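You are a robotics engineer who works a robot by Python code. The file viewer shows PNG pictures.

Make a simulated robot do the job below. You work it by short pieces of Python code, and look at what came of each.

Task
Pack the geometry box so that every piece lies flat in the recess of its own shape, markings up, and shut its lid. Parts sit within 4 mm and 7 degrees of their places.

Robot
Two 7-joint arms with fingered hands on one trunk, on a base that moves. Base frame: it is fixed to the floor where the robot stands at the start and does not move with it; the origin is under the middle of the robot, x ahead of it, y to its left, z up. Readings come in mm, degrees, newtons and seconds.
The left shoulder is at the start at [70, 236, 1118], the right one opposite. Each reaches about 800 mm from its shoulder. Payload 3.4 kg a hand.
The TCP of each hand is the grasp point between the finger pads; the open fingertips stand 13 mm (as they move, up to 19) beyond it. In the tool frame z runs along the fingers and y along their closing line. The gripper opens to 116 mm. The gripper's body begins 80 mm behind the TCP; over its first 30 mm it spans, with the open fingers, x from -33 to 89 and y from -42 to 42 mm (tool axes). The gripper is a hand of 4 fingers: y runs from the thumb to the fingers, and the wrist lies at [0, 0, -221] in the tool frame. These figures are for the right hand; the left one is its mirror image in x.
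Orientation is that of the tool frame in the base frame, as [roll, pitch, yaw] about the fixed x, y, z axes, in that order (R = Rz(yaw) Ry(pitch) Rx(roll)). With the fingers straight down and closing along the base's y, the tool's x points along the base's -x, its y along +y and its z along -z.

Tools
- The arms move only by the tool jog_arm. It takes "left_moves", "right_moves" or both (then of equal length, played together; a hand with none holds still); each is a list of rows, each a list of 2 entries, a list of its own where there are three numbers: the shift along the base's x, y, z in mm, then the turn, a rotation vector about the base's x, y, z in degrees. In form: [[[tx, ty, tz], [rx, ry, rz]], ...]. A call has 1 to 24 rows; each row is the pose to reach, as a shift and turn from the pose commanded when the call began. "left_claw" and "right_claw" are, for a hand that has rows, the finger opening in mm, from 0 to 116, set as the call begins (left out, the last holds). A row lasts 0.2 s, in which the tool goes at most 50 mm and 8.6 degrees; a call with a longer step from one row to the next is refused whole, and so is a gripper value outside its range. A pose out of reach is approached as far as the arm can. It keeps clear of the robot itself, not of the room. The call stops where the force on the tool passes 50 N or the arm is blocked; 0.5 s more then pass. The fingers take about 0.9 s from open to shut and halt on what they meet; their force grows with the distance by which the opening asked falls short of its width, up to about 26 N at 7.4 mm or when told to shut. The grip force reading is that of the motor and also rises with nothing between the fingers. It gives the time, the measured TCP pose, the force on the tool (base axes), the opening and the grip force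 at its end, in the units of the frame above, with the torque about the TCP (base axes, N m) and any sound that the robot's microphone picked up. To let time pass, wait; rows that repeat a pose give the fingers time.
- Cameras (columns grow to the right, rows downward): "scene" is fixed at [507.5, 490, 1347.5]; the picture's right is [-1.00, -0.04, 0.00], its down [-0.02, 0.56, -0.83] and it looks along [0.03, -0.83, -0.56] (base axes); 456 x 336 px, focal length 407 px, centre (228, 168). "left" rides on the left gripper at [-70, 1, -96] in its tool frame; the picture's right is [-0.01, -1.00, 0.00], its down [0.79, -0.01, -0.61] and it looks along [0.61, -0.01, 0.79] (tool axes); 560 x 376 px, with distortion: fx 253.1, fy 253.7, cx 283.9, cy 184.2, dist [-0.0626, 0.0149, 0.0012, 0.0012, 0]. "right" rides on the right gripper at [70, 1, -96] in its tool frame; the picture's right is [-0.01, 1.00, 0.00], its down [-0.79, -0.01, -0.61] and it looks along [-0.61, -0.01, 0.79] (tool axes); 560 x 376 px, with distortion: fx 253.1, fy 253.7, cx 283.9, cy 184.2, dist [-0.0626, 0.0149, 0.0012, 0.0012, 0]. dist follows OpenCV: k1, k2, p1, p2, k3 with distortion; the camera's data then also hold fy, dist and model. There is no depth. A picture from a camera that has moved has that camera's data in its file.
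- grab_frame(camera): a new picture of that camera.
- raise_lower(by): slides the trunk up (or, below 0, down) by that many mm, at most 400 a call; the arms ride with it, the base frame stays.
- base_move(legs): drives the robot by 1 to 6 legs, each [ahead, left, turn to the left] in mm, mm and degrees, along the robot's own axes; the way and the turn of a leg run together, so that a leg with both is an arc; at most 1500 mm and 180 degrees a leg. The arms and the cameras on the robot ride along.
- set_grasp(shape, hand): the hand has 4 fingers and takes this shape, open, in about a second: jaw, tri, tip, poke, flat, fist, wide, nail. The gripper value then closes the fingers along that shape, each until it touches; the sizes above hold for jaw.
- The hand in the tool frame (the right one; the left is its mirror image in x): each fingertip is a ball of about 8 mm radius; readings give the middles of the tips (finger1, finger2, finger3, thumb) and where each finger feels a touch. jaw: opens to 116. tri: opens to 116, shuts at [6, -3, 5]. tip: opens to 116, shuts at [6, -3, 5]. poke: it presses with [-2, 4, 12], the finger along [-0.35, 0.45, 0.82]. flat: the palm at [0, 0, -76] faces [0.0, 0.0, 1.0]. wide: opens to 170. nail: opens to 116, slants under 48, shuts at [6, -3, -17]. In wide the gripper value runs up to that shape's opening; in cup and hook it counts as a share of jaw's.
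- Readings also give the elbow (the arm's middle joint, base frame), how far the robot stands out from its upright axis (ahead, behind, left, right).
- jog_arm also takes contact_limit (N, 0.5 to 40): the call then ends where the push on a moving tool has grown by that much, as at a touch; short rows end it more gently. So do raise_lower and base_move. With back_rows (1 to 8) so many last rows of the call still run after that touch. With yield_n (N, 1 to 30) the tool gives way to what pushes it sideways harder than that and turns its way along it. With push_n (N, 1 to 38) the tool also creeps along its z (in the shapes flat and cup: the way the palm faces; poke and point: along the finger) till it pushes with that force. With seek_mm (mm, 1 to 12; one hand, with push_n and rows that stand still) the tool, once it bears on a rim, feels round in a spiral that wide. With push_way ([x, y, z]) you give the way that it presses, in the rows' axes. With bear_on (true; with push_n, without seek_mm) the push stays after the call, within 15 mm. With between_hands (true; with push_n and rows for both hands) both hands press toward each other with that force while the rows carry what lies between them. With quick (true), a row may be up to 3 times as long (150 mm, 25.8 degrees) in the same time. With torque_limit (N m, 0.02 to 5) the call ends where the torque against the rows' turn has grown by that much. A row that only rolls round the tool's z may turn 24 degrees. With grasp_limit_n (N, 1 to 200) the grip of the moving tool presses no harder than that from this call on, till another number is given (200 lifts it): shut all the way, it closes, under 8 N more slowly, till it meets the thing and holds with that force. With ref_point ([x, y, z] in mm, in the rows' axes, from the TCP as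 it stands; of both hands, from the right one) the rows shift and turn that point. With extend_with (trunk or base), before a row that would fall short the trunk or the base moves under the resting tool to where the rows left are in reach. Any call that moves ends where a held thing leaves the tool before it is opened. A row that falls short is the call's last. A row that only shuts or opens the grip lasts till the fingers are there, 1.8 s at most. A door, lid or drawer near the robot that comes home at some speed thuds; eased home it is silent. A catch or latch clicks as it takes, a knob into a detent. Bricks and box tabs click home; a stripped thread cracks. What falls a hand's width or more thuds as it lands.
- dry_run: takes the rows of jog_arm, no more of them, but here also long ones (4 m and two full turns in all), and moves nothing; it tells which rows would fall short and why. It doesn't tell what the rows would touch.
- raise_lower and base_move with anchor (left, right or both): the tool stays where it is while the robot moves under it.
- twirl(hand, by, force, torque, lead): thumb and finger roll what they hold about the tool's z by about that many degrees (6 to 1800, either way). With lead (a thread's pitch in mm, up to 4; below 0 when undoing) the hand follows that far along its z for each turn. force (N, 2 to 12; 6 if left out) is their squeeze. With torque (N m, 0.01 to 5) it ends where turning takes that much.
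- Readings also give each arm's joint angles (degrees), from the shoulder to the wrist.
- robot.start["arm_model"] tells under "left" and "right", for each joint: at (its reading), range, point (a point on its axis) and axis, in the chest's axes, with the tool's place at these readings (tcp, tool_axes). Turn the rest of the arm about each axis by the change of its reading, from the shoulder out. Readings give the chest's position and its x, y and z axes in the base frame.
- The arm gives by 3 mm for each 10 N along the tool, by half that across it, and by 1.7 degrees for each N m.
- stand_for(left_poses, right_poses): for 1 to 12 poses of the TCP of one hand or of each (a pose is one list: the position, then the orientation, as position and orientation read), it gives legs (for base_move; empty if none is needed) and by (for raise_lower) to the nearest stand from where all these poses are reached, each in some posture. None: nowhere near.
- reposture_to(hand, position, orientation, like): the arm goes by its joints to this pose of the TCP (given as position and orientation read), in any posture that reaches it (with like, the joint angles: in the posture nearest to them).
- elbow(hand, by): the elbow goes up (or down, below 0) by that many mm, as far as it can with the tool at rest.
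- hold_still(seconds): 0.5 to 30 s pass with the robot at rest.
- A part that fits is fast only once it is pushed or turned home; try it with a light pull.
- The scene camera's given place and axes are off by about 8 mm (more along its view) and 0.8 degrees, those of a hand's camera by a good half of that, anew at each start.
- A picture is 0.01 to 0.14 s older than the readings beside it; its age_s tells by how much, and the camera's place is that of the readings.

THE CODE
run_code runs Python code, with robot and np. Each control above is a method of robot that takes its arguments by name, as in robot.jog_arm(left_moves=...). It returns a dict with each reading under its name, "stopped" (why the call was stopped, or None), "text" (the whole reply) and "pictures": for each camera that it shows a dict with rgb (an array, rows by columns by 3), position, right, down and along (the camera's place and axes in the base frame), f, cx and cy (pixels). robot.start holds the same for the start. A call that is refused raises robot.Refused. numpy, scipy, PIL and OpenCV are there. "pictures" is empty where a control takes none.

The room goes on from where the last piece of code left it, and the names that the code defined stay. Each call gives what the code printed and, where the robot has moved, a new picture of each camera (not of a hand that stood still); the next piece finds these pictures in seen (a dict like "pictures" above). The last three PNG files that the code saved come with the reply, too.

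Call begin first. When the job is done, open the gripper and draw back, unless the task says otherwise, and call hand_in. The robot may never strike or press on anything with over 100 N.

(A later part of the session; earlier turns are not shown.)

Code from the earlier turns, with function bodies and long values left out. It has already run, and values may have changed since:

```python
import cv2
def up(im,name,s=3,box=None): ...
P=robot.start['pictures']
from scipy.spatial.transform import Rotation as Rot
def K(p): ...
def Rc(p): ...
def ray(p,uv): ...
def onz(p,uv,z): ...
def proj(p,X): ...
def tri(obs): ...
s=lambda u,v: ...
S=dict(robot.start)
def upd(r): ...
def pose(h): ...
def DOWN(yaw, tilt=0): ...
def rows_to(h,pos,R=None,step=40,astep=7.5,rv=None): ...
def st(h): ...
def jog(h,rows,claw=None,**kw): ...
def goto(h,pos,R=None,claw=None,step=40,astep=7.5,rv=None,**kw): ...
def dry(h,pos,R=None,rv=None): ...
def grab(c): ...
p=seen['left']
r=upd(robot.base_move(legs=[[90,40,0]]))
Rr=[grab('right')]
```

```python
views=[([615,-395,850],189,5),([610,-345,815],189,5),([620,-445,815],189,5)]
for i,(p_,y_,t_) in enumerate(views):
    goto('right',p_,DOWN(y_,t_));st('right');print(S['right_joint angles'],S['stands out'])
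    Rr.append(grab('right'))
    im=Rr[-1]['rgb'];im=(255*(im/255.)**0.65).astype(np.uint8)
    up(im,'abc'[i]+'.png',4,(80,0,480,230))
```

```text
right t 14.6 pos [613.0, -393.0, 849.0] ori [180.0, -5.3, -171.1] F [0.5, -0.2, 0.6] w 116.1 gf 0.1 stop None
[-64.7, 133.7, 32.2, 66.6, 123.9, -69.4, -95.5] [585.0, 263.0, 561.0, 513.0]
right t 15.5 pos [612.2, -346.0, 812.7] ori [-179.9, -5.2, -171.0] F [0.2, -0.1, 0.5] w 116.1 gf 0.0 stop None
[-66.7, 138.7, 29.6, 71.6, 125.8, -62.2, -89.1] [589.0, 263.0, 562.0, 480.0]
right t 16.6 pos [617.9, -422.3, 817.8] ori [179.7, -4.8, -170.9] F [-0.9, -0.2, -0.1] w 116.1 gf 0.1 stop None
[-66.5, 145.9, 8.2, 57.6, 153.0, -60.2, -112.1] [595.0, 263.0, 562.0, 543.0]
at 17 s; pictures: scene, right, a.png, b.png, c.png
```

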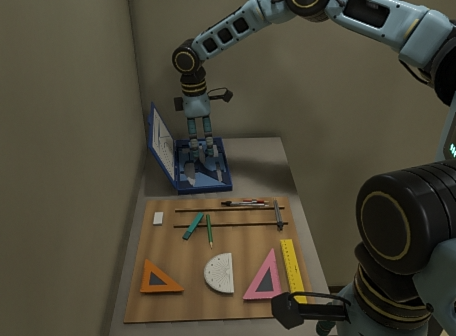

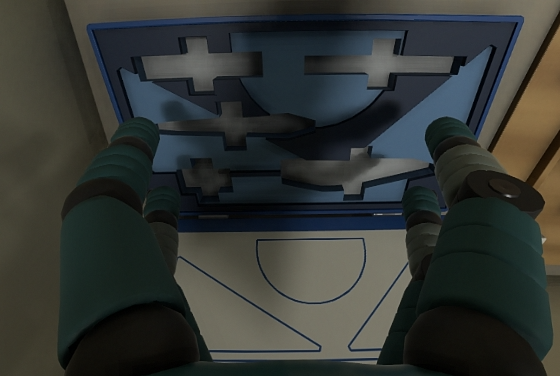

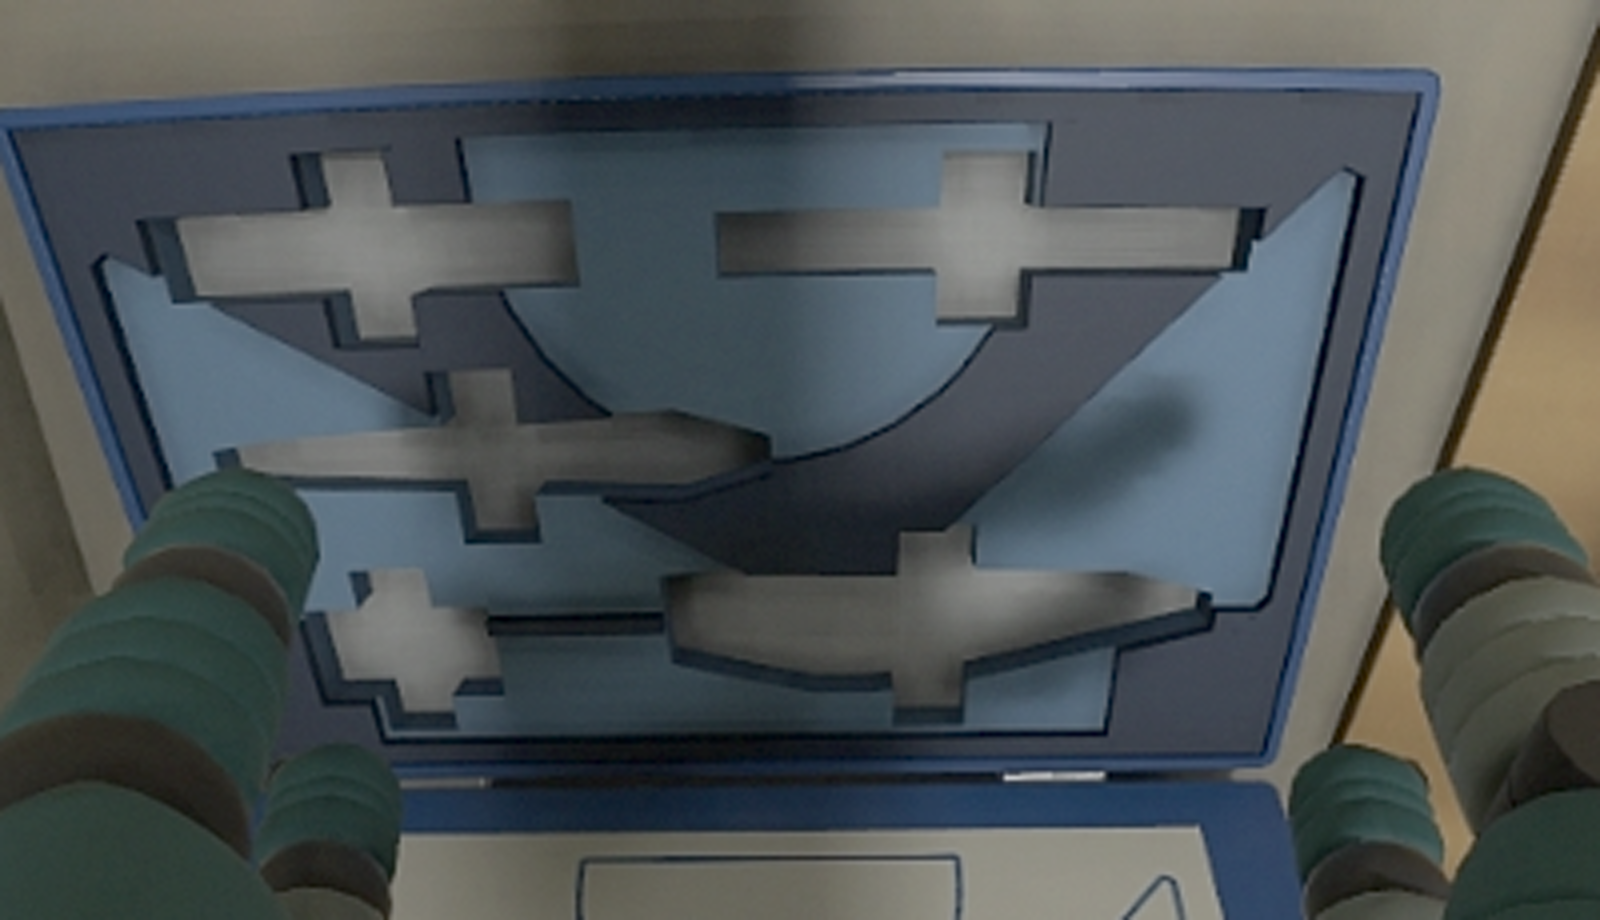

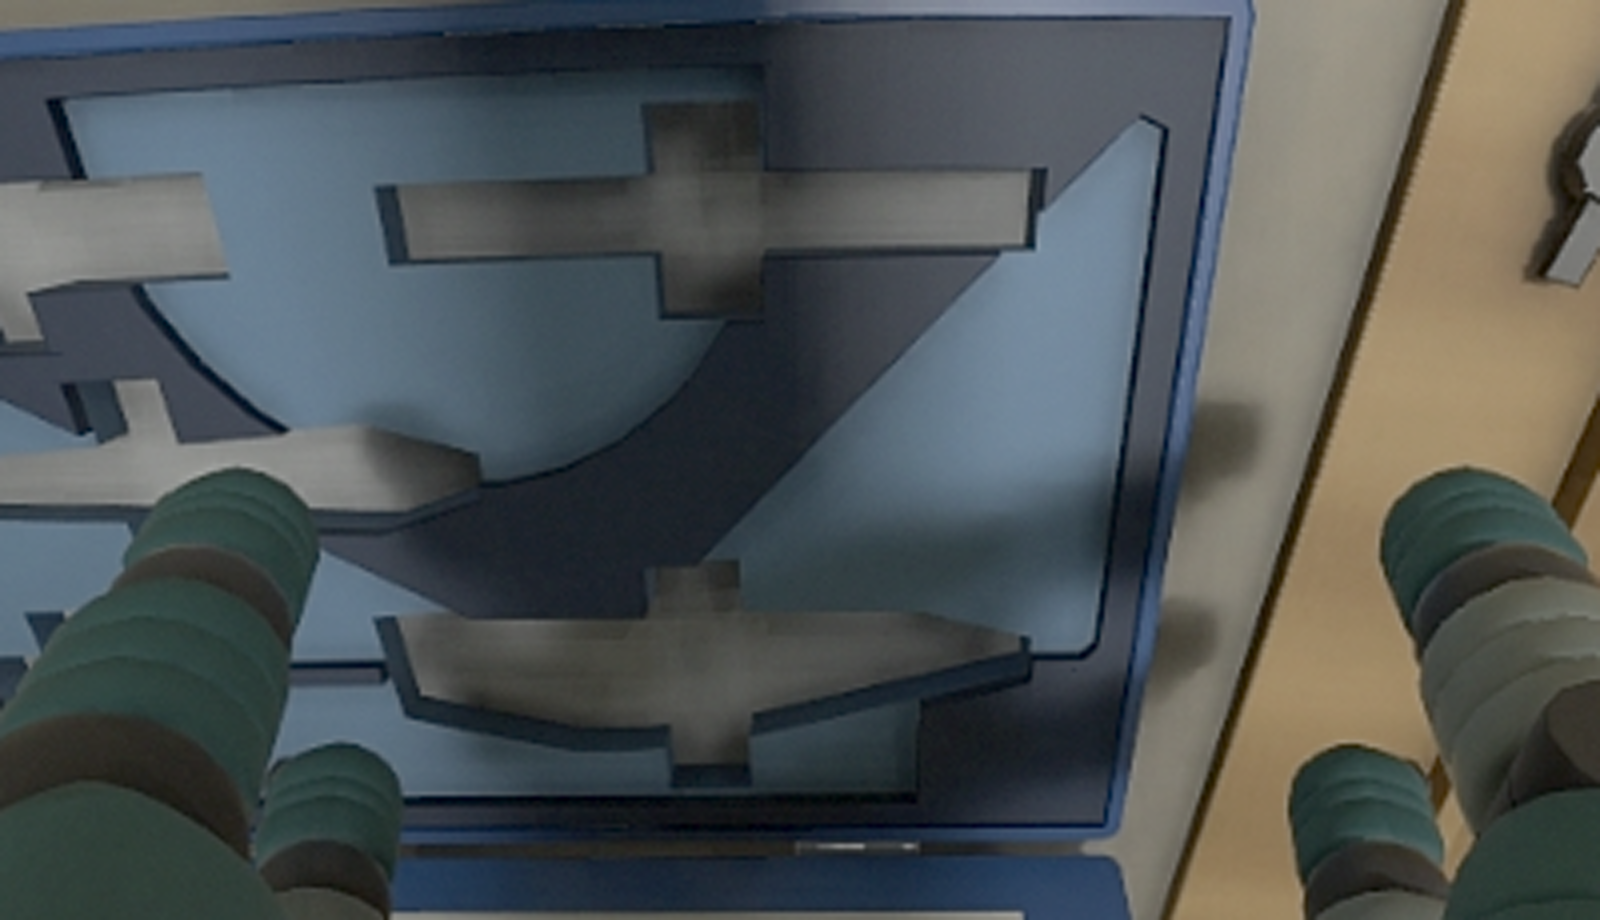

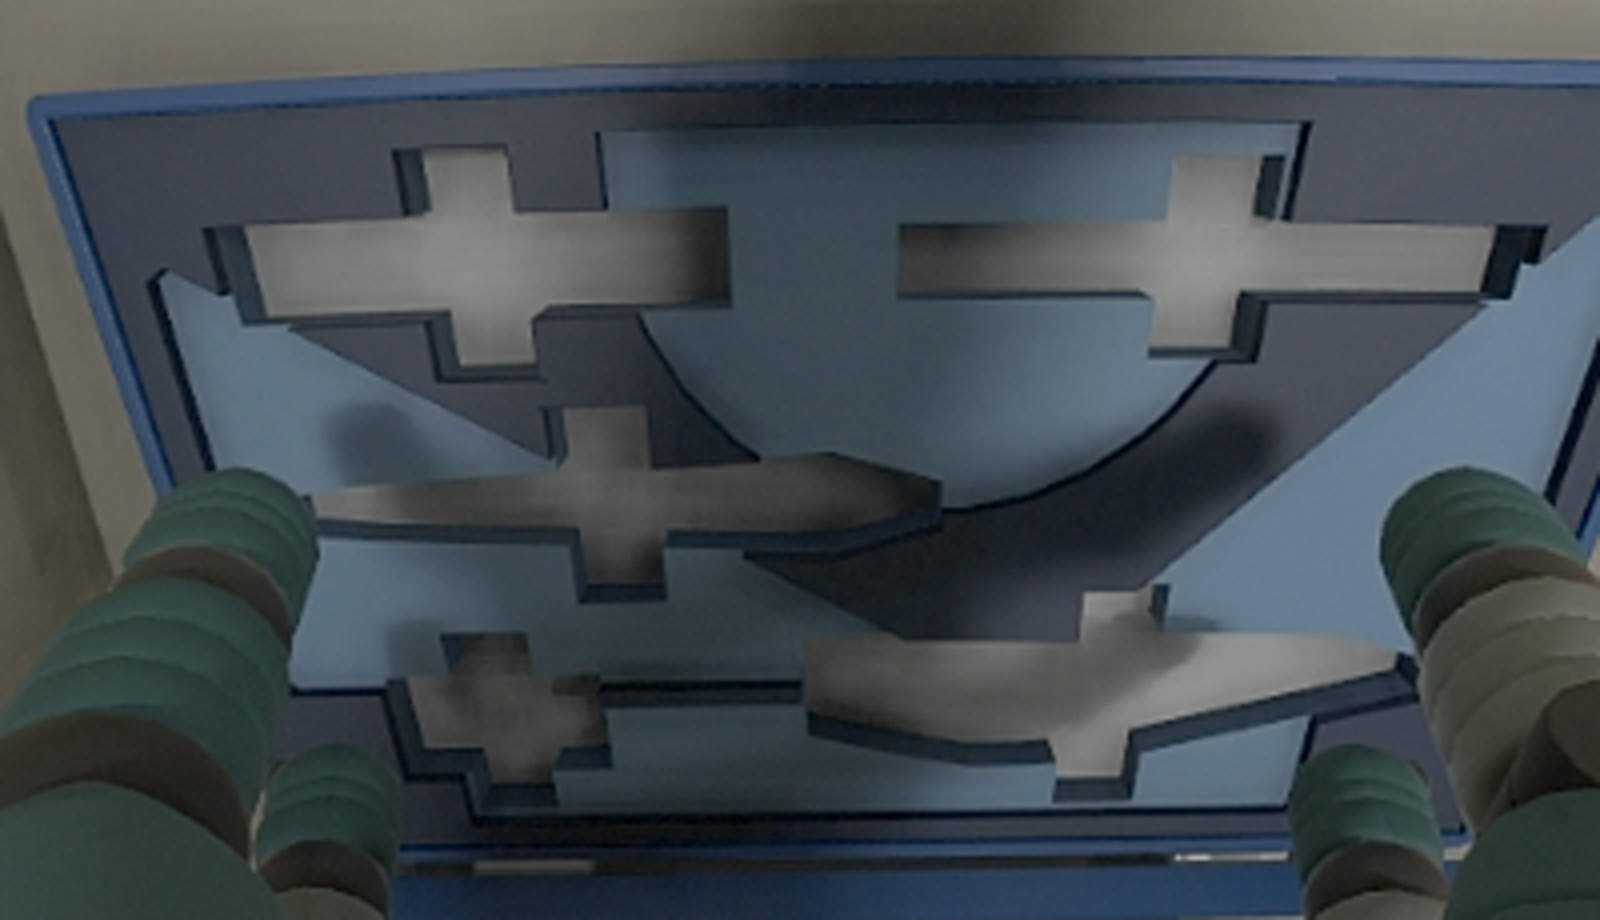

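```python
goto('right',[540,-340,900],DOWN(189,0));st('right');print(S['right_joint angles'])
from scipy.optimize import least_squares
AM=robot.start['arm_model']
def fk(h,q,full=False):
    m=AM[h];R=np.eye(3);t=np.zeros(3);pts=[]
    for i in range(7):
        a=np.array(m['axis'][i]);a/=np.linalg.norm(a);p=np.array(m['point'][i])
        pts.append(R@p+t)
        Ri=Rot.from_rotvec(a*np.radians(q[i]-m['at'][i])).as_matrix()
        t=t+R@(p-Ri@p);R=R@Ri
    P_=R@np.array(m['tcp'])+t;Rt=R@np.array(m['tool_axes']).T
    return (P_,Rt,np.array(pts)) if full else (P_,Rt)
ch=np.array(S['chest position'])
print(fk('right',S['right_joint angles'])[0]+ch, fk('right',S['right_joint angles'])[1], pose('right')[1].as_matrix())
def ik(h,pos,R,q0,ch,w=0.02):
    lim=np.array(AM[h]['range']);Rm=R.as_matrix()
    def f(q):
        p,r=fk(h,q);return np.r_[p+ch-pos,5*Rot.from_matrix(r@Rm.T).as_rotvec(degrees=True),w*(q-q0)]
    s_=least_squares(f,np.clip(q0,lim[:,0]+1,lim[:,1]-1),bounds=(lim[:,0],lim[:,1]))
    return s_.x,np.linalg.norm(s_.fun[:6]),fk(h,s_.x,True)[2][3]+ch
rng=np.random.default_rng(0)
lim=np.array(AM['right']['range'])
for k in range(14):
    q,e,el=ik('right',np.array([600,-400,790]),DOWN(99),rng.uniform(lim[:,0],lim[:,1]),ch)
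    if e<3:print(q.round(),round(e,1),el.round())
```

```text
right t 17.9 pos [538.2, -340.1, 898.9] ori [-179.7, -0.1, -171.3] F [-0.4, 0.1, -0.5] w 116.1 gf 0.1 stop None
[-29.9, 131.9, 7.6, 103.2, 123.1, -57.9, -80.8]
[ 536.97 -339.41  899.99] [[-0.99 -0.15  0.01]
 [-0.15  0.99 -0.01]
 [-0.   -0.01 -1.  ]] [[-0.99 -0.15 -0.  ]
 [-0.15  0.99 -0.01]
 [ 0.   -0.01 -1.  ]]
[ 111.    6.  147.   72. -140.  -49.  -56.] 0.0 [ 420. -236. 1195.]
[ 91. -11. 113.  72. -98. -69. -69.] 0.0 [ 432. -168. 1116.]
[-65. 134.  20.  72. -50.  52. 172.] 0.0 [ 348. -382. 1183.]
[  34.   25.    9.   72. -164.  110.  155.] 0.0 [ 319. -312.  932.]
[  33.   32.   -0.   72.   28. -108.  -18.] 0.0 [ 309. -338.  943.]
[ 50.  58. -49.  72.  69. -89.  -1.] 0.0 [ 296. -413. 1029.]
[111.   6. 147.  72.  40.  49. 124.] 0.0 [ 420. -236. 1194.]
[  34.   39.   -9.   72. -142.  104.  167.] 0.0 [ 302. -361.  958.]
at 18 s; pictures: scene, right
```

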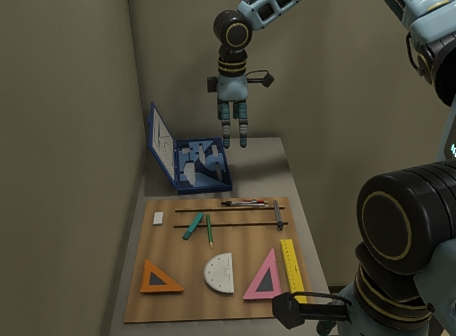

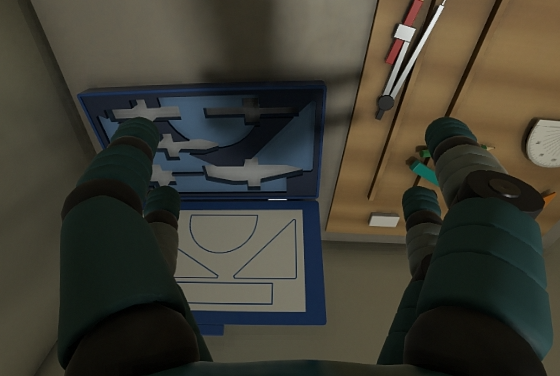

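```python
goto('right',[500,-250,930],DOWN(170,0));st('right');print(S['right_joint angles'])
q,e,el=ik('right',np.array([500,-230,930]),DOWN(150),np.array([85,45,-75,105,90,-95,-50.]),np.array(S['chest position']));print(q,e,el)
r=upd(robot.reposture_to(hand='right',position=[500,-230,930],orientation=[180,0,150],like=q.tolist()))
st('right');print(S['right_joint angles'],S['right_elbow'],S['stands out'])
```

```text
right t 19.1 pos [499.3, -249.7, 932.8] ori [180.0, 0.2, 170.4] F [0.1, -0.4, -0.2] w 116.1 gf 0.1 stop None
[-23.4, 133.5, 15.1, 118.8, 121.0, -60.6, -44.8]
[ 82.42  69.   -76.1  118.43  90.99 -97.3  -10.84] 0.006222774084446075 [ 281.46 -439.02 1112.44]
right t 21.9 pos [500.3, -229.6, 930.3] ori [-179.9, -0.2, 149.9] F [-0.4, 0.5, 0.0] w 116.1 gf 0.1 stop None
[76.7, 68.6, -70.3, 119.0, 89.4, -98.8, -10.3] [281.9, -442.0, 1107.0] [473.0, 263.0, 562.0, 550.0]
at 22 s; pictures: scene, right
```

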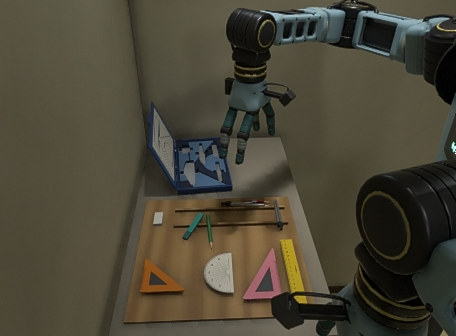

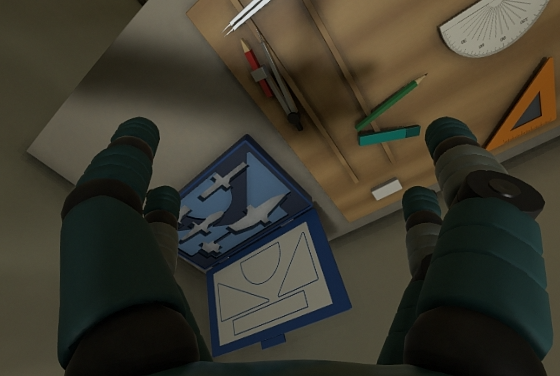

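```python
Rr.append(grab('right'))
goto('right',[520,-150,880],DOWN(90));st('right')
r=upd(robot.set_grasp(shape='nail',hand='right'));print(r['text'])
ims=[];ims2=[]
Z=[[[0,0,0],[0,0,0]]]
for w in [116,80,60,48,40,30,20,10,0]:
    r=jog('right',Z*2,w)
    print(w,S['right_gripper_width'],S['right_fingertips'],S['right_gripper_force'])
    if w in(80,48,30,10):
        ims.append(grab('scene')['rgb'][40:220,150:300]);ims2.append(grab('right')['rgb'])
up(np.hstack(ims),'a.png',3)
up(np.vstack([np.hstack(ims2[:2]),np.hstack(ims2[2:])]),'b.png',1.4)
```

```text
right t 23.9 pos [519.9, -148.9, 879.6] ori [-179.9, 0.3, 90.4] F [0.3, 0.0, -0.5] w 116.1 gf 0.0 stop None
time: 24.8
left_position: [398.0, 275.3, 950.1]
left_orientation: [-179.9, 2.5, -179.9]
left_ft_force: [-0.3, -0.7, 0.2]
left_ft_torque: [-0.01, -0.02, 0.01]
left_gripper_width: 116.0
left_gripper_force: 0.1
left_shape: jaw
left_fingertips: [[-19.2, 66.2, 5.1], [18.6, 66.0, 4.9], [19.2, -66.0, 4.5], [-19.4, -65.3, 5.2]]
left_joint angles: [77.8, 77.7, -65.8, 144.4, -83.9, 98.1, -23.5]
left_elbow: [240.8, 538.3, 1119.6]
right_position: [519.7, -149.0, 879.7]
right_orientation: [-179.8, 0.1, 90.4]
right_ft_force: [0.3, 0.6, -0.3]
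right_ft_torque: [0.01, 0.0, -0.02]
right_gripper_width: 116.1
right_gripper_force: 0.1
right_shape: nail
right_fingertips: [[18.4, 64.9, 4.9], [-19.2, 65.8, 5.6], [-19.2, -65.6, 4.7], [18.4, -66.1, 5.1]]
right_joint angles: [73.6, 52.8, -75.5, 114.2, 81.4, -95.3, 59.4]
right_elbow: [339.5, -398.1, 1079.5]
trunk travel left (down, up): [-629.0, 311.0]
robot x, y, heading: [88.7, 42.9, 0.1]
stands out: [507.0, 263.0, 562.0, 505.0]
chest position: [91.1, 41.1, 1124.2]
chest axes: [[1.0, 0.0002, -0.0022], [-0.0002, 1.0, -0.0002], [0.0022, 0.0002, 1.0]]
116 116.1 [[18.4, 64.9, 4.9], [-19.2, 65.8, 5.6], [-19.2, -65.6, 4.7], [18.4, -66.1, 5.1]] 0.1
80 78.4 [[19.5, 47.8, 4.5], [-18.2, 48.2, 3.7], [-19.0, -47.7, 3.3], [18.8, -48.9, 4.8]] 0.1
60 60.1 [[18.8, 38.2, -6.1], [-18.5, 37.6, -5.8], [-19.2, -36.9, -7.4], [19.0, -38.1, -6.5]] 0.1
48 48.5 [[18.9, 27.9, -13.7], [-18.8, 27.8, -13.6], [-19.3, -27.5, -13.7], [19.2, -29.2, -12.3]] 0.1
40 40.8 [[19.0, 26.5, -14.7], [-18.7, 26.3, -14.7], [-18.9, -25.8, -15.9], [18.6, -25.7, -15.4]] 0.0
30 29.5 [[19.1, 23.6, -17.0], [-19.0, 23.5, -17.1], [-18.7, -22.0, -16.6], [19.3, -23.1, -16.6]] 0.0
20 20.3 [[18.7, 16.3, -17.9], [-18.7, 17.6, -18.2], [-18.6, -17.9, -18.1], [19.6, -17.6, -18.1]] 0.1
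10 10.1 [[19.0, 12.0, -18.3], [-19.2, 11.3, -18.0], [-18.6, -12.3, -18.1], [18.6, -13.0, -18.4]] 0.1
0 0.0 [[19.1, 5.5, -19.0], [-18.9, 5.5, -18.6], [-18.8, -4.5, -20.0], [19.3, -4.8, -19.0]] 25.9
at 36 s; pictures: scene, right, a.png, b.png
```

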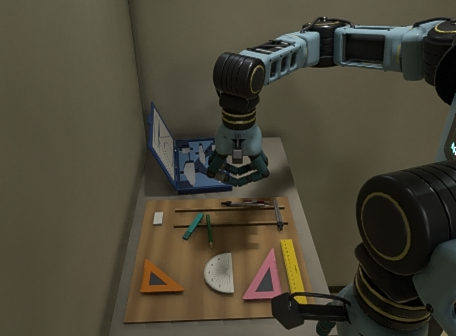

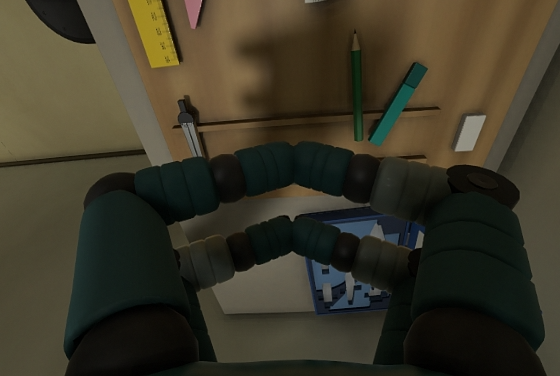

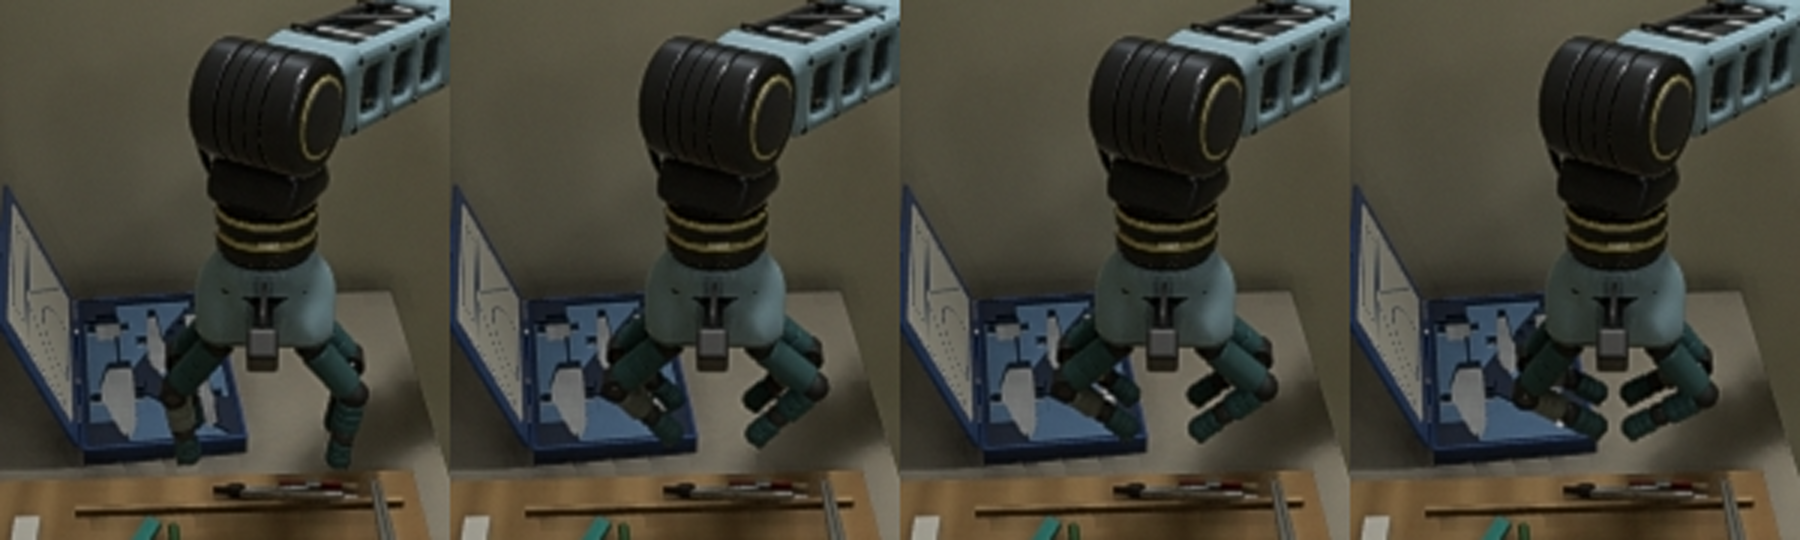

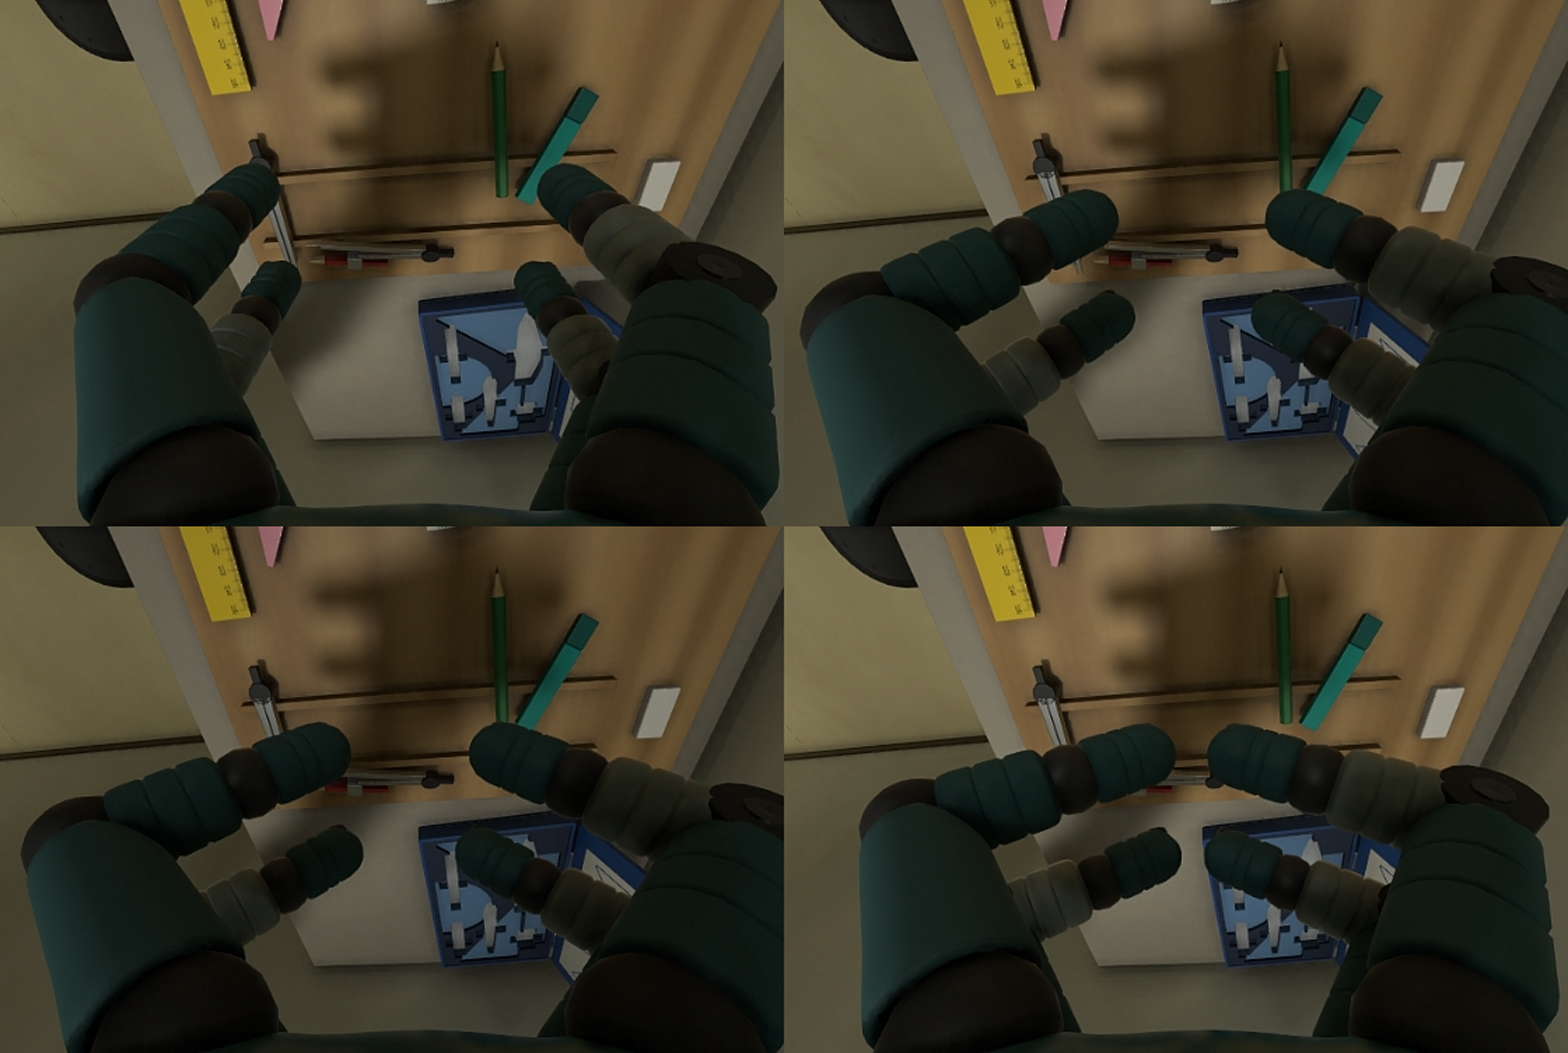

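```python
A=[];B=[]
for sh in ['jaw','tip','tri','poke']:
    upd(robot.set_grasp(shape=sh,hand='right'))
    ims=[];ims2=[]
    for w in ([70,40,20,8] if sh!='poke' else [116,0]):
        r=jog('right',Z*2,w)
        print(sh,w,S['right_gripper_width'],S['right_fingertips'],S['right_gripper_force'])
        if w in(40,8,116,0):
            ims.append(grab('scene')['rgb'][100:220,180:290]);ims2.append(grab('right')['rgb'])
    A.append(np.vstack(ims));B.append(np.hstack(ims2))
up(np.hstack(A),'a.png',4)
up(np.vstack(B),'b.png',1)
```

```text
jaw 70 69.9 [[18.9, 43.2, 4.9], [-18.9, 41.7, 4.8], [-19.2, -42.8, 3.4], [19.0, -43.2, 5.0]] 0.1
jaw 40 40.6 [[19.0, 28.5, 4.3], [-19.0, 27.2, 4.2], [-18.7, -28.6, 3.7], [18.6, -27.7, 3.4]] 0.1
jaw 20 19.6 [[18.4, 17.9, 4.7], [-18.8, 16.9, 5.1], [-18.9, -16.6, 4.8], [18.7, -17.8, 4.2]] 0.1
jaw 8 8.5 [[18.5, 12.0, 5.0], [-18.6, 12.5, 2.8], [-19.1, -12.5, 5.2], [18.6, -11.4, 4.9]] 0.0
tip 70 69.6 [[19.5, 42.9, 5.4], [-19.4, 43.0, 4.7], [-19.7, -43.1, 3.6], [19.5, -42.8, 5.0]] 0.1
tip 40 40.0 [[19.5, 26.9, 4.9], [-18.3, 27.5, 4.2], [-18.4, -27.1, 4.6], [18.6, -27.6, 4.8]] 0.1
tip 20 19.9 [[18.4, 17.0, 4.1], [-18.9, 16.6, 4.1], [-18.7, -17.1, 4.0], [19.5, -18.1, 4.2]] 0.0
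tip 8 8.9 [[18.8, 10.8, 5.0], [-19.4, 11.6, 3.6], [-19.6, -11.8, 3.8], [19.8, -12.4, 3.9]] 0.0
tri 70 69.1 [[19.4, 43.0, 4.4], [-19.5, 41.2, 4.7], [-19.9, -42.8, 5.3], [18.2, -43.3, 3.7]] 0.0
tri 40 39.8 [[18.9, 27.3, 5.1], [-18.0, 27.8, 5.0], [-20.1, -27.2, 4.9], [18.5, -28.1, 3.3]] 0.1
tri 20 20.4 [[19.5, 16.6, 4.1], [-18.8, 17.4, 3.8], [-19.3, -17.4, 4.0], [19.7, -17.6, 3.6]] 0.1
tri 8 7.5 [[19.4, 9.2, 3.3], [-19.2, 9.7, 4.3], [-18.6, -10.4, 4.5], [18.4, -11.3, 3.3]] 0.0
poke 116 0.1 [[18.9, 12.4, -20.6], [-19.8, 12.2, -21.3], [-18.7, -11.6, -21.2], [0.6, 0.3, 6.2]] 0.0
poke 0 0.1 [[18.9, 12.4, -20.6], [-19.8, 12.2, -21.3], [-18.7, -11.6, -21.2], [0.6, 0.3, 6.2]] 0.0
at 58 s; pictures: scene, a.png, b.png
```

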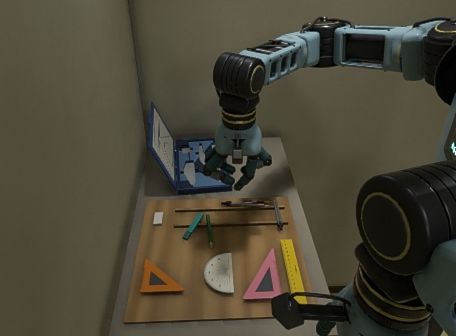

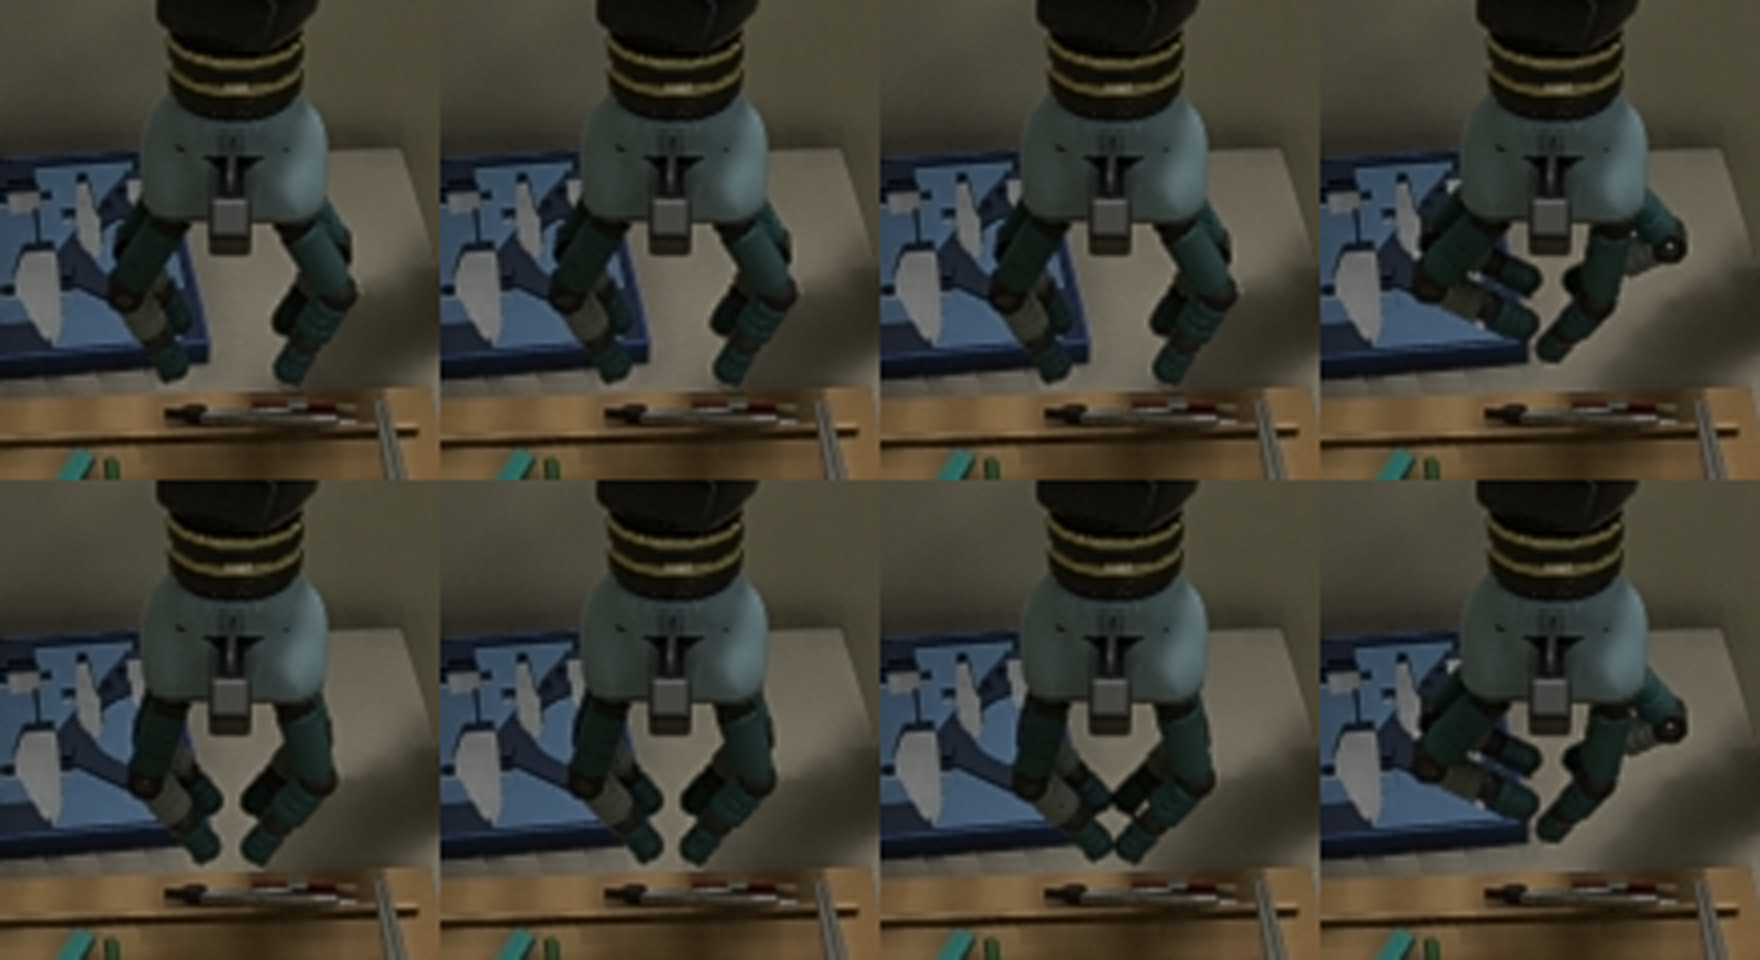

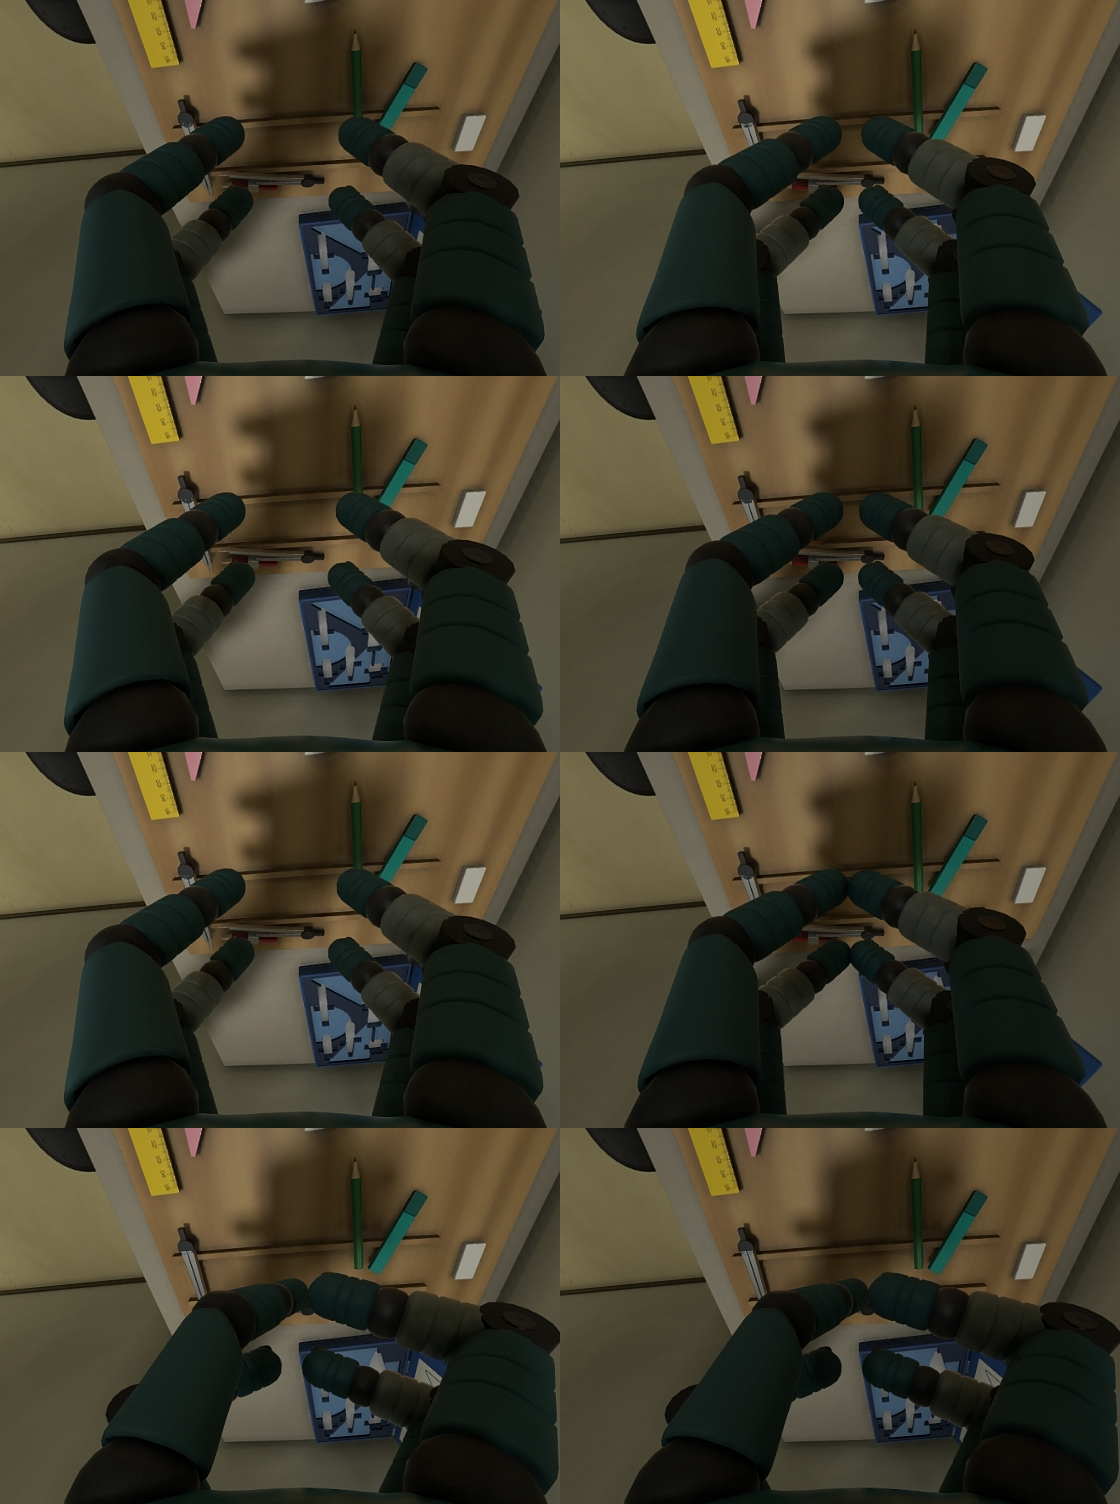

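```python
upd(robot.set_grasp(shape='jaw',hand='right'))
def goto(h,pos,R=None,claw=None,step=40,astep=7.5,rv=None,**kw):
    rows=rows_to(h,pos,R,step,astep,rv)
    while len(rows)>24:
        jog(h,rows[:20],claw,**kw)
        if S['stopped']: print('STOP',S['stopped']);return
        o=np.array(rows[19]); rows=[(np.array(x)-o).tolist() for x in rows[20:]]
    r=jog(h,rows,claw,**kw)
    if S['stopped']: print('STOP',S['stopped'])
    e=np.linalg.norm(pose(h)[0]-pos)
    if e>5 and not S['stopped']: print('SHORT',e,S[h+'_joint angles'])
    return r
def look(pos,yaw,tilt=0,claw=None,store=None):
    goto('right',pos,DOWN(yaw,tilt),claw)
    upd(robot.hold_still(seconds=0.5))
    p=grab('right')
    if store is not None: store.append(p)
    print(p['tcp'],p['ori'],S['right_joint angles'])
    return p
BV=[]
look([500,-80,820],90,10,116,BV)
look([500,-60,820],135,10,None,BV)
look([520,-40,820],185,10,None,BV)
look([480,-50,880],185,25,None,BV)
look([470,-60,820],45,10,None,BV)
look([470,-40,820],5,10,None,BV)
up(np.vstack([np.hstack([p['rgb'] for p in BV[i:i+2]]) for i in (0,2,4)]),'a.png',1.4)
```

```text
[501.2 -83.  818.5] [179.8  -9.9  89.4] [66.7, 49.4, -79.4, 115.4, 77.2, -80.6, 64.9]
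[499.8 -57.9 821.2] [-179.8  -10.   135.4] [69.9, 40.1, -81.9, 106.5, 83.3, -86.3, 19.7]
[518.5 -39.3 821.3] [ 179.8  -10.  -175.1] [74.6, 28.8, -85.6, 94.4, 85.1, -92.7, -29.5]
[480.  -52.  879.3] [ 179.9  -25.1 -175.1] [78.7, 28.7, -83.3, 92.1, 101.9, -104.3, -29.1]
[469.5 -59.3 819.9] [-179.8   -9.8   45.1] [71.2, 47.8, -87.8, 125.9, 67.5, -79.6, 123.8]
[471.3 -38.8 818.1] [179.9 -10.2   5.2] [68.5, 38.5, -86.7, 123.8, 60.2, -89.0, 169.6]
at 75 s; pictures: scene, right, a.png
```

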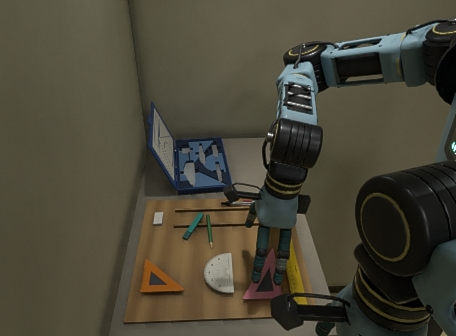

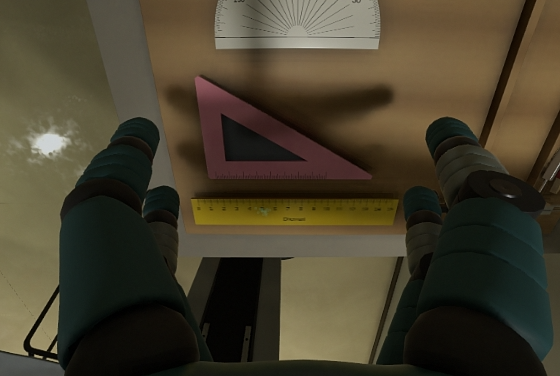

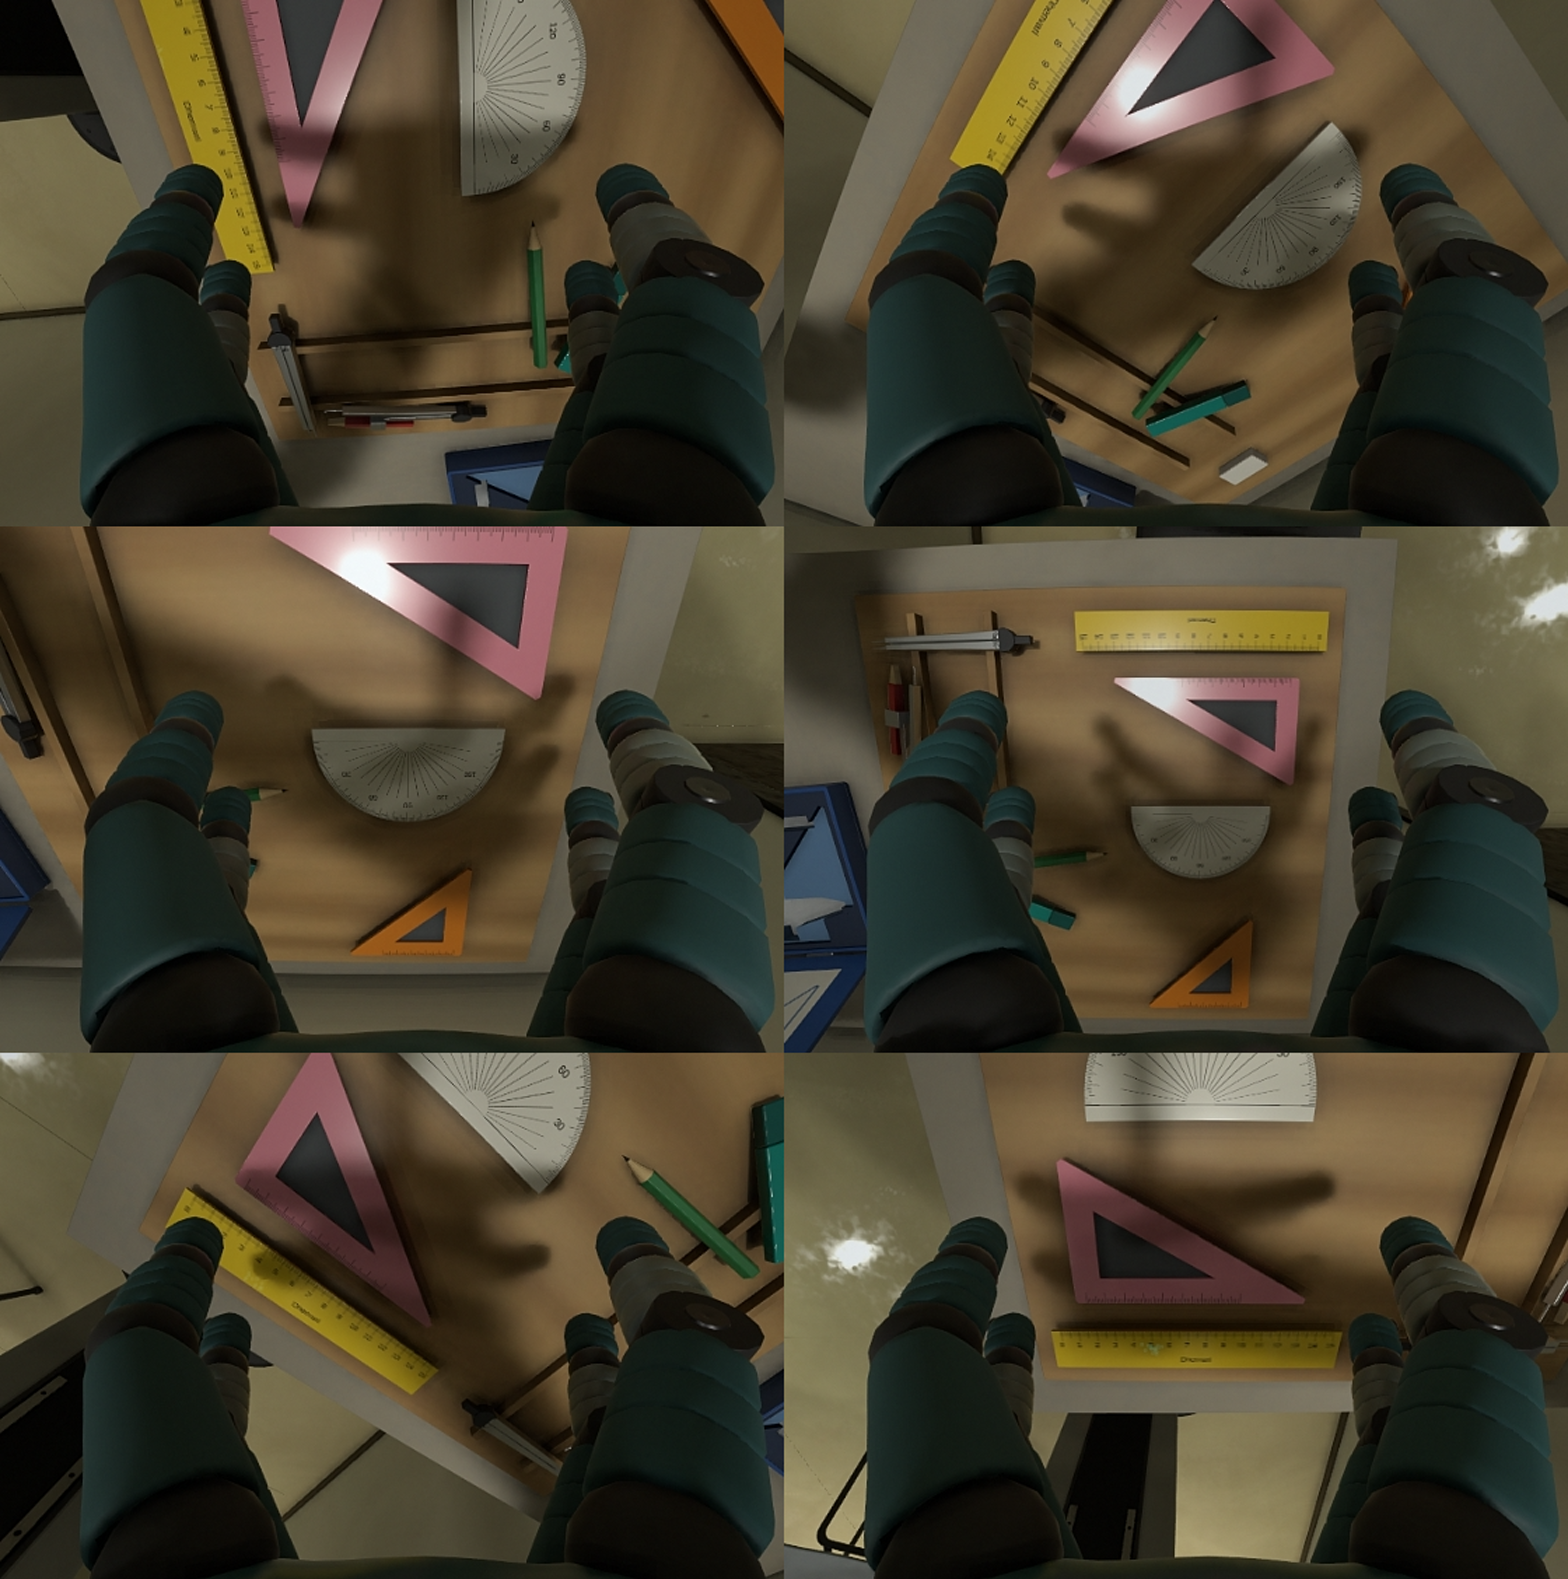

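```python
def ortho(p,cx,cy,z,hw,hh,res=0.25,ang=0):
    # picture: up = +x (turned by ang), right = -y
    a=np.radians(ang);ex=np.array([np.cos(a),np.sin(a),0]);ey=np.array([-np.sin(a),np.cos(a),0])
    u=np.arange(-hw,hw+1e-6,res);v=np.arange(-hh,hh+1e-6,res)
    U,V=np.meshgrid(u,v)
    X=np.array([cx,cy,z])-U[...,None]*ey-V[...,None]*ex
    uv=proj(p,X).astype(np.float32)
    return cv2.remap(p['rgb'],uv[...,0],uv[...,1],cv2.INTER_CUBIC)
O=[ortho(p,480,-50,756,100,110,0.4) for p in BV]
O=[o.copy() for o in O]
for o in O:
    for k in range(0,o.shape[1],50): o[:,k]=o[:,k]//2+np.array([0,100,100],np.uint8)
    for k in range(25,o.shape[0],50): o[k]=o[k]//2+np.array([0,100,100],np.uint8)
up(np.vstack([np.hstack(O[:3]),np.hstack(O[3:])]),'a.png',1)
p=BV[0];Rt=Rot.from_euler('xyz',p['ori'],degrees=True).as_matrix()
for p in BV:
    Rt=Rot.from_euler('xyz',p['ori'],degrees=True).as_matrix()
    print(Rt.T@(p['position']-p['tcp']),(Rt.T@Rc(p)).T.round(4).tolist())
```

```text
[ 68.8    0.71 -98.13] [[-0.0085, 1.0, -0.0015], [-0.7932, -0.0077, -0.609], [-0.6089, -0.0039, 0.7932]]
[ 69.97   0.52 -96.72] [[-0.0092, 1.0, 0.0003], [-0.7934, -0.0071, -0.6087], [-0.6088, -0.0059, 0.7934]]
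[ 69.8    0.08 -96.34] [[-0.0107, 0.9999, 0.0016], [-0.7964, -0.0076, -0.6046], [-0.6046, -0.0077, 0.7966]]
[ 68.3    1.06 -96.54] [[-0.0096, 1.0, -0.0013], [-0.7954, -0.0085, -0.606], [-0.6059, -0.0048, 0.7955]]
[ 69.81   1.03 -96.73] [[-0.0122, 0.9999, -0.0003], [-0.7953, -0.0099, -0.6062], [-0.6061, -0.0072, 0.7953]]
[ 69.83   1.13 -98.29] [[-0.0122, 1.0, -0.0008], [-0.7957, -0.0102, -0.6056], [-0.6056, -0.007, 0.7957]]
at 75 s; pictures: a.png
```

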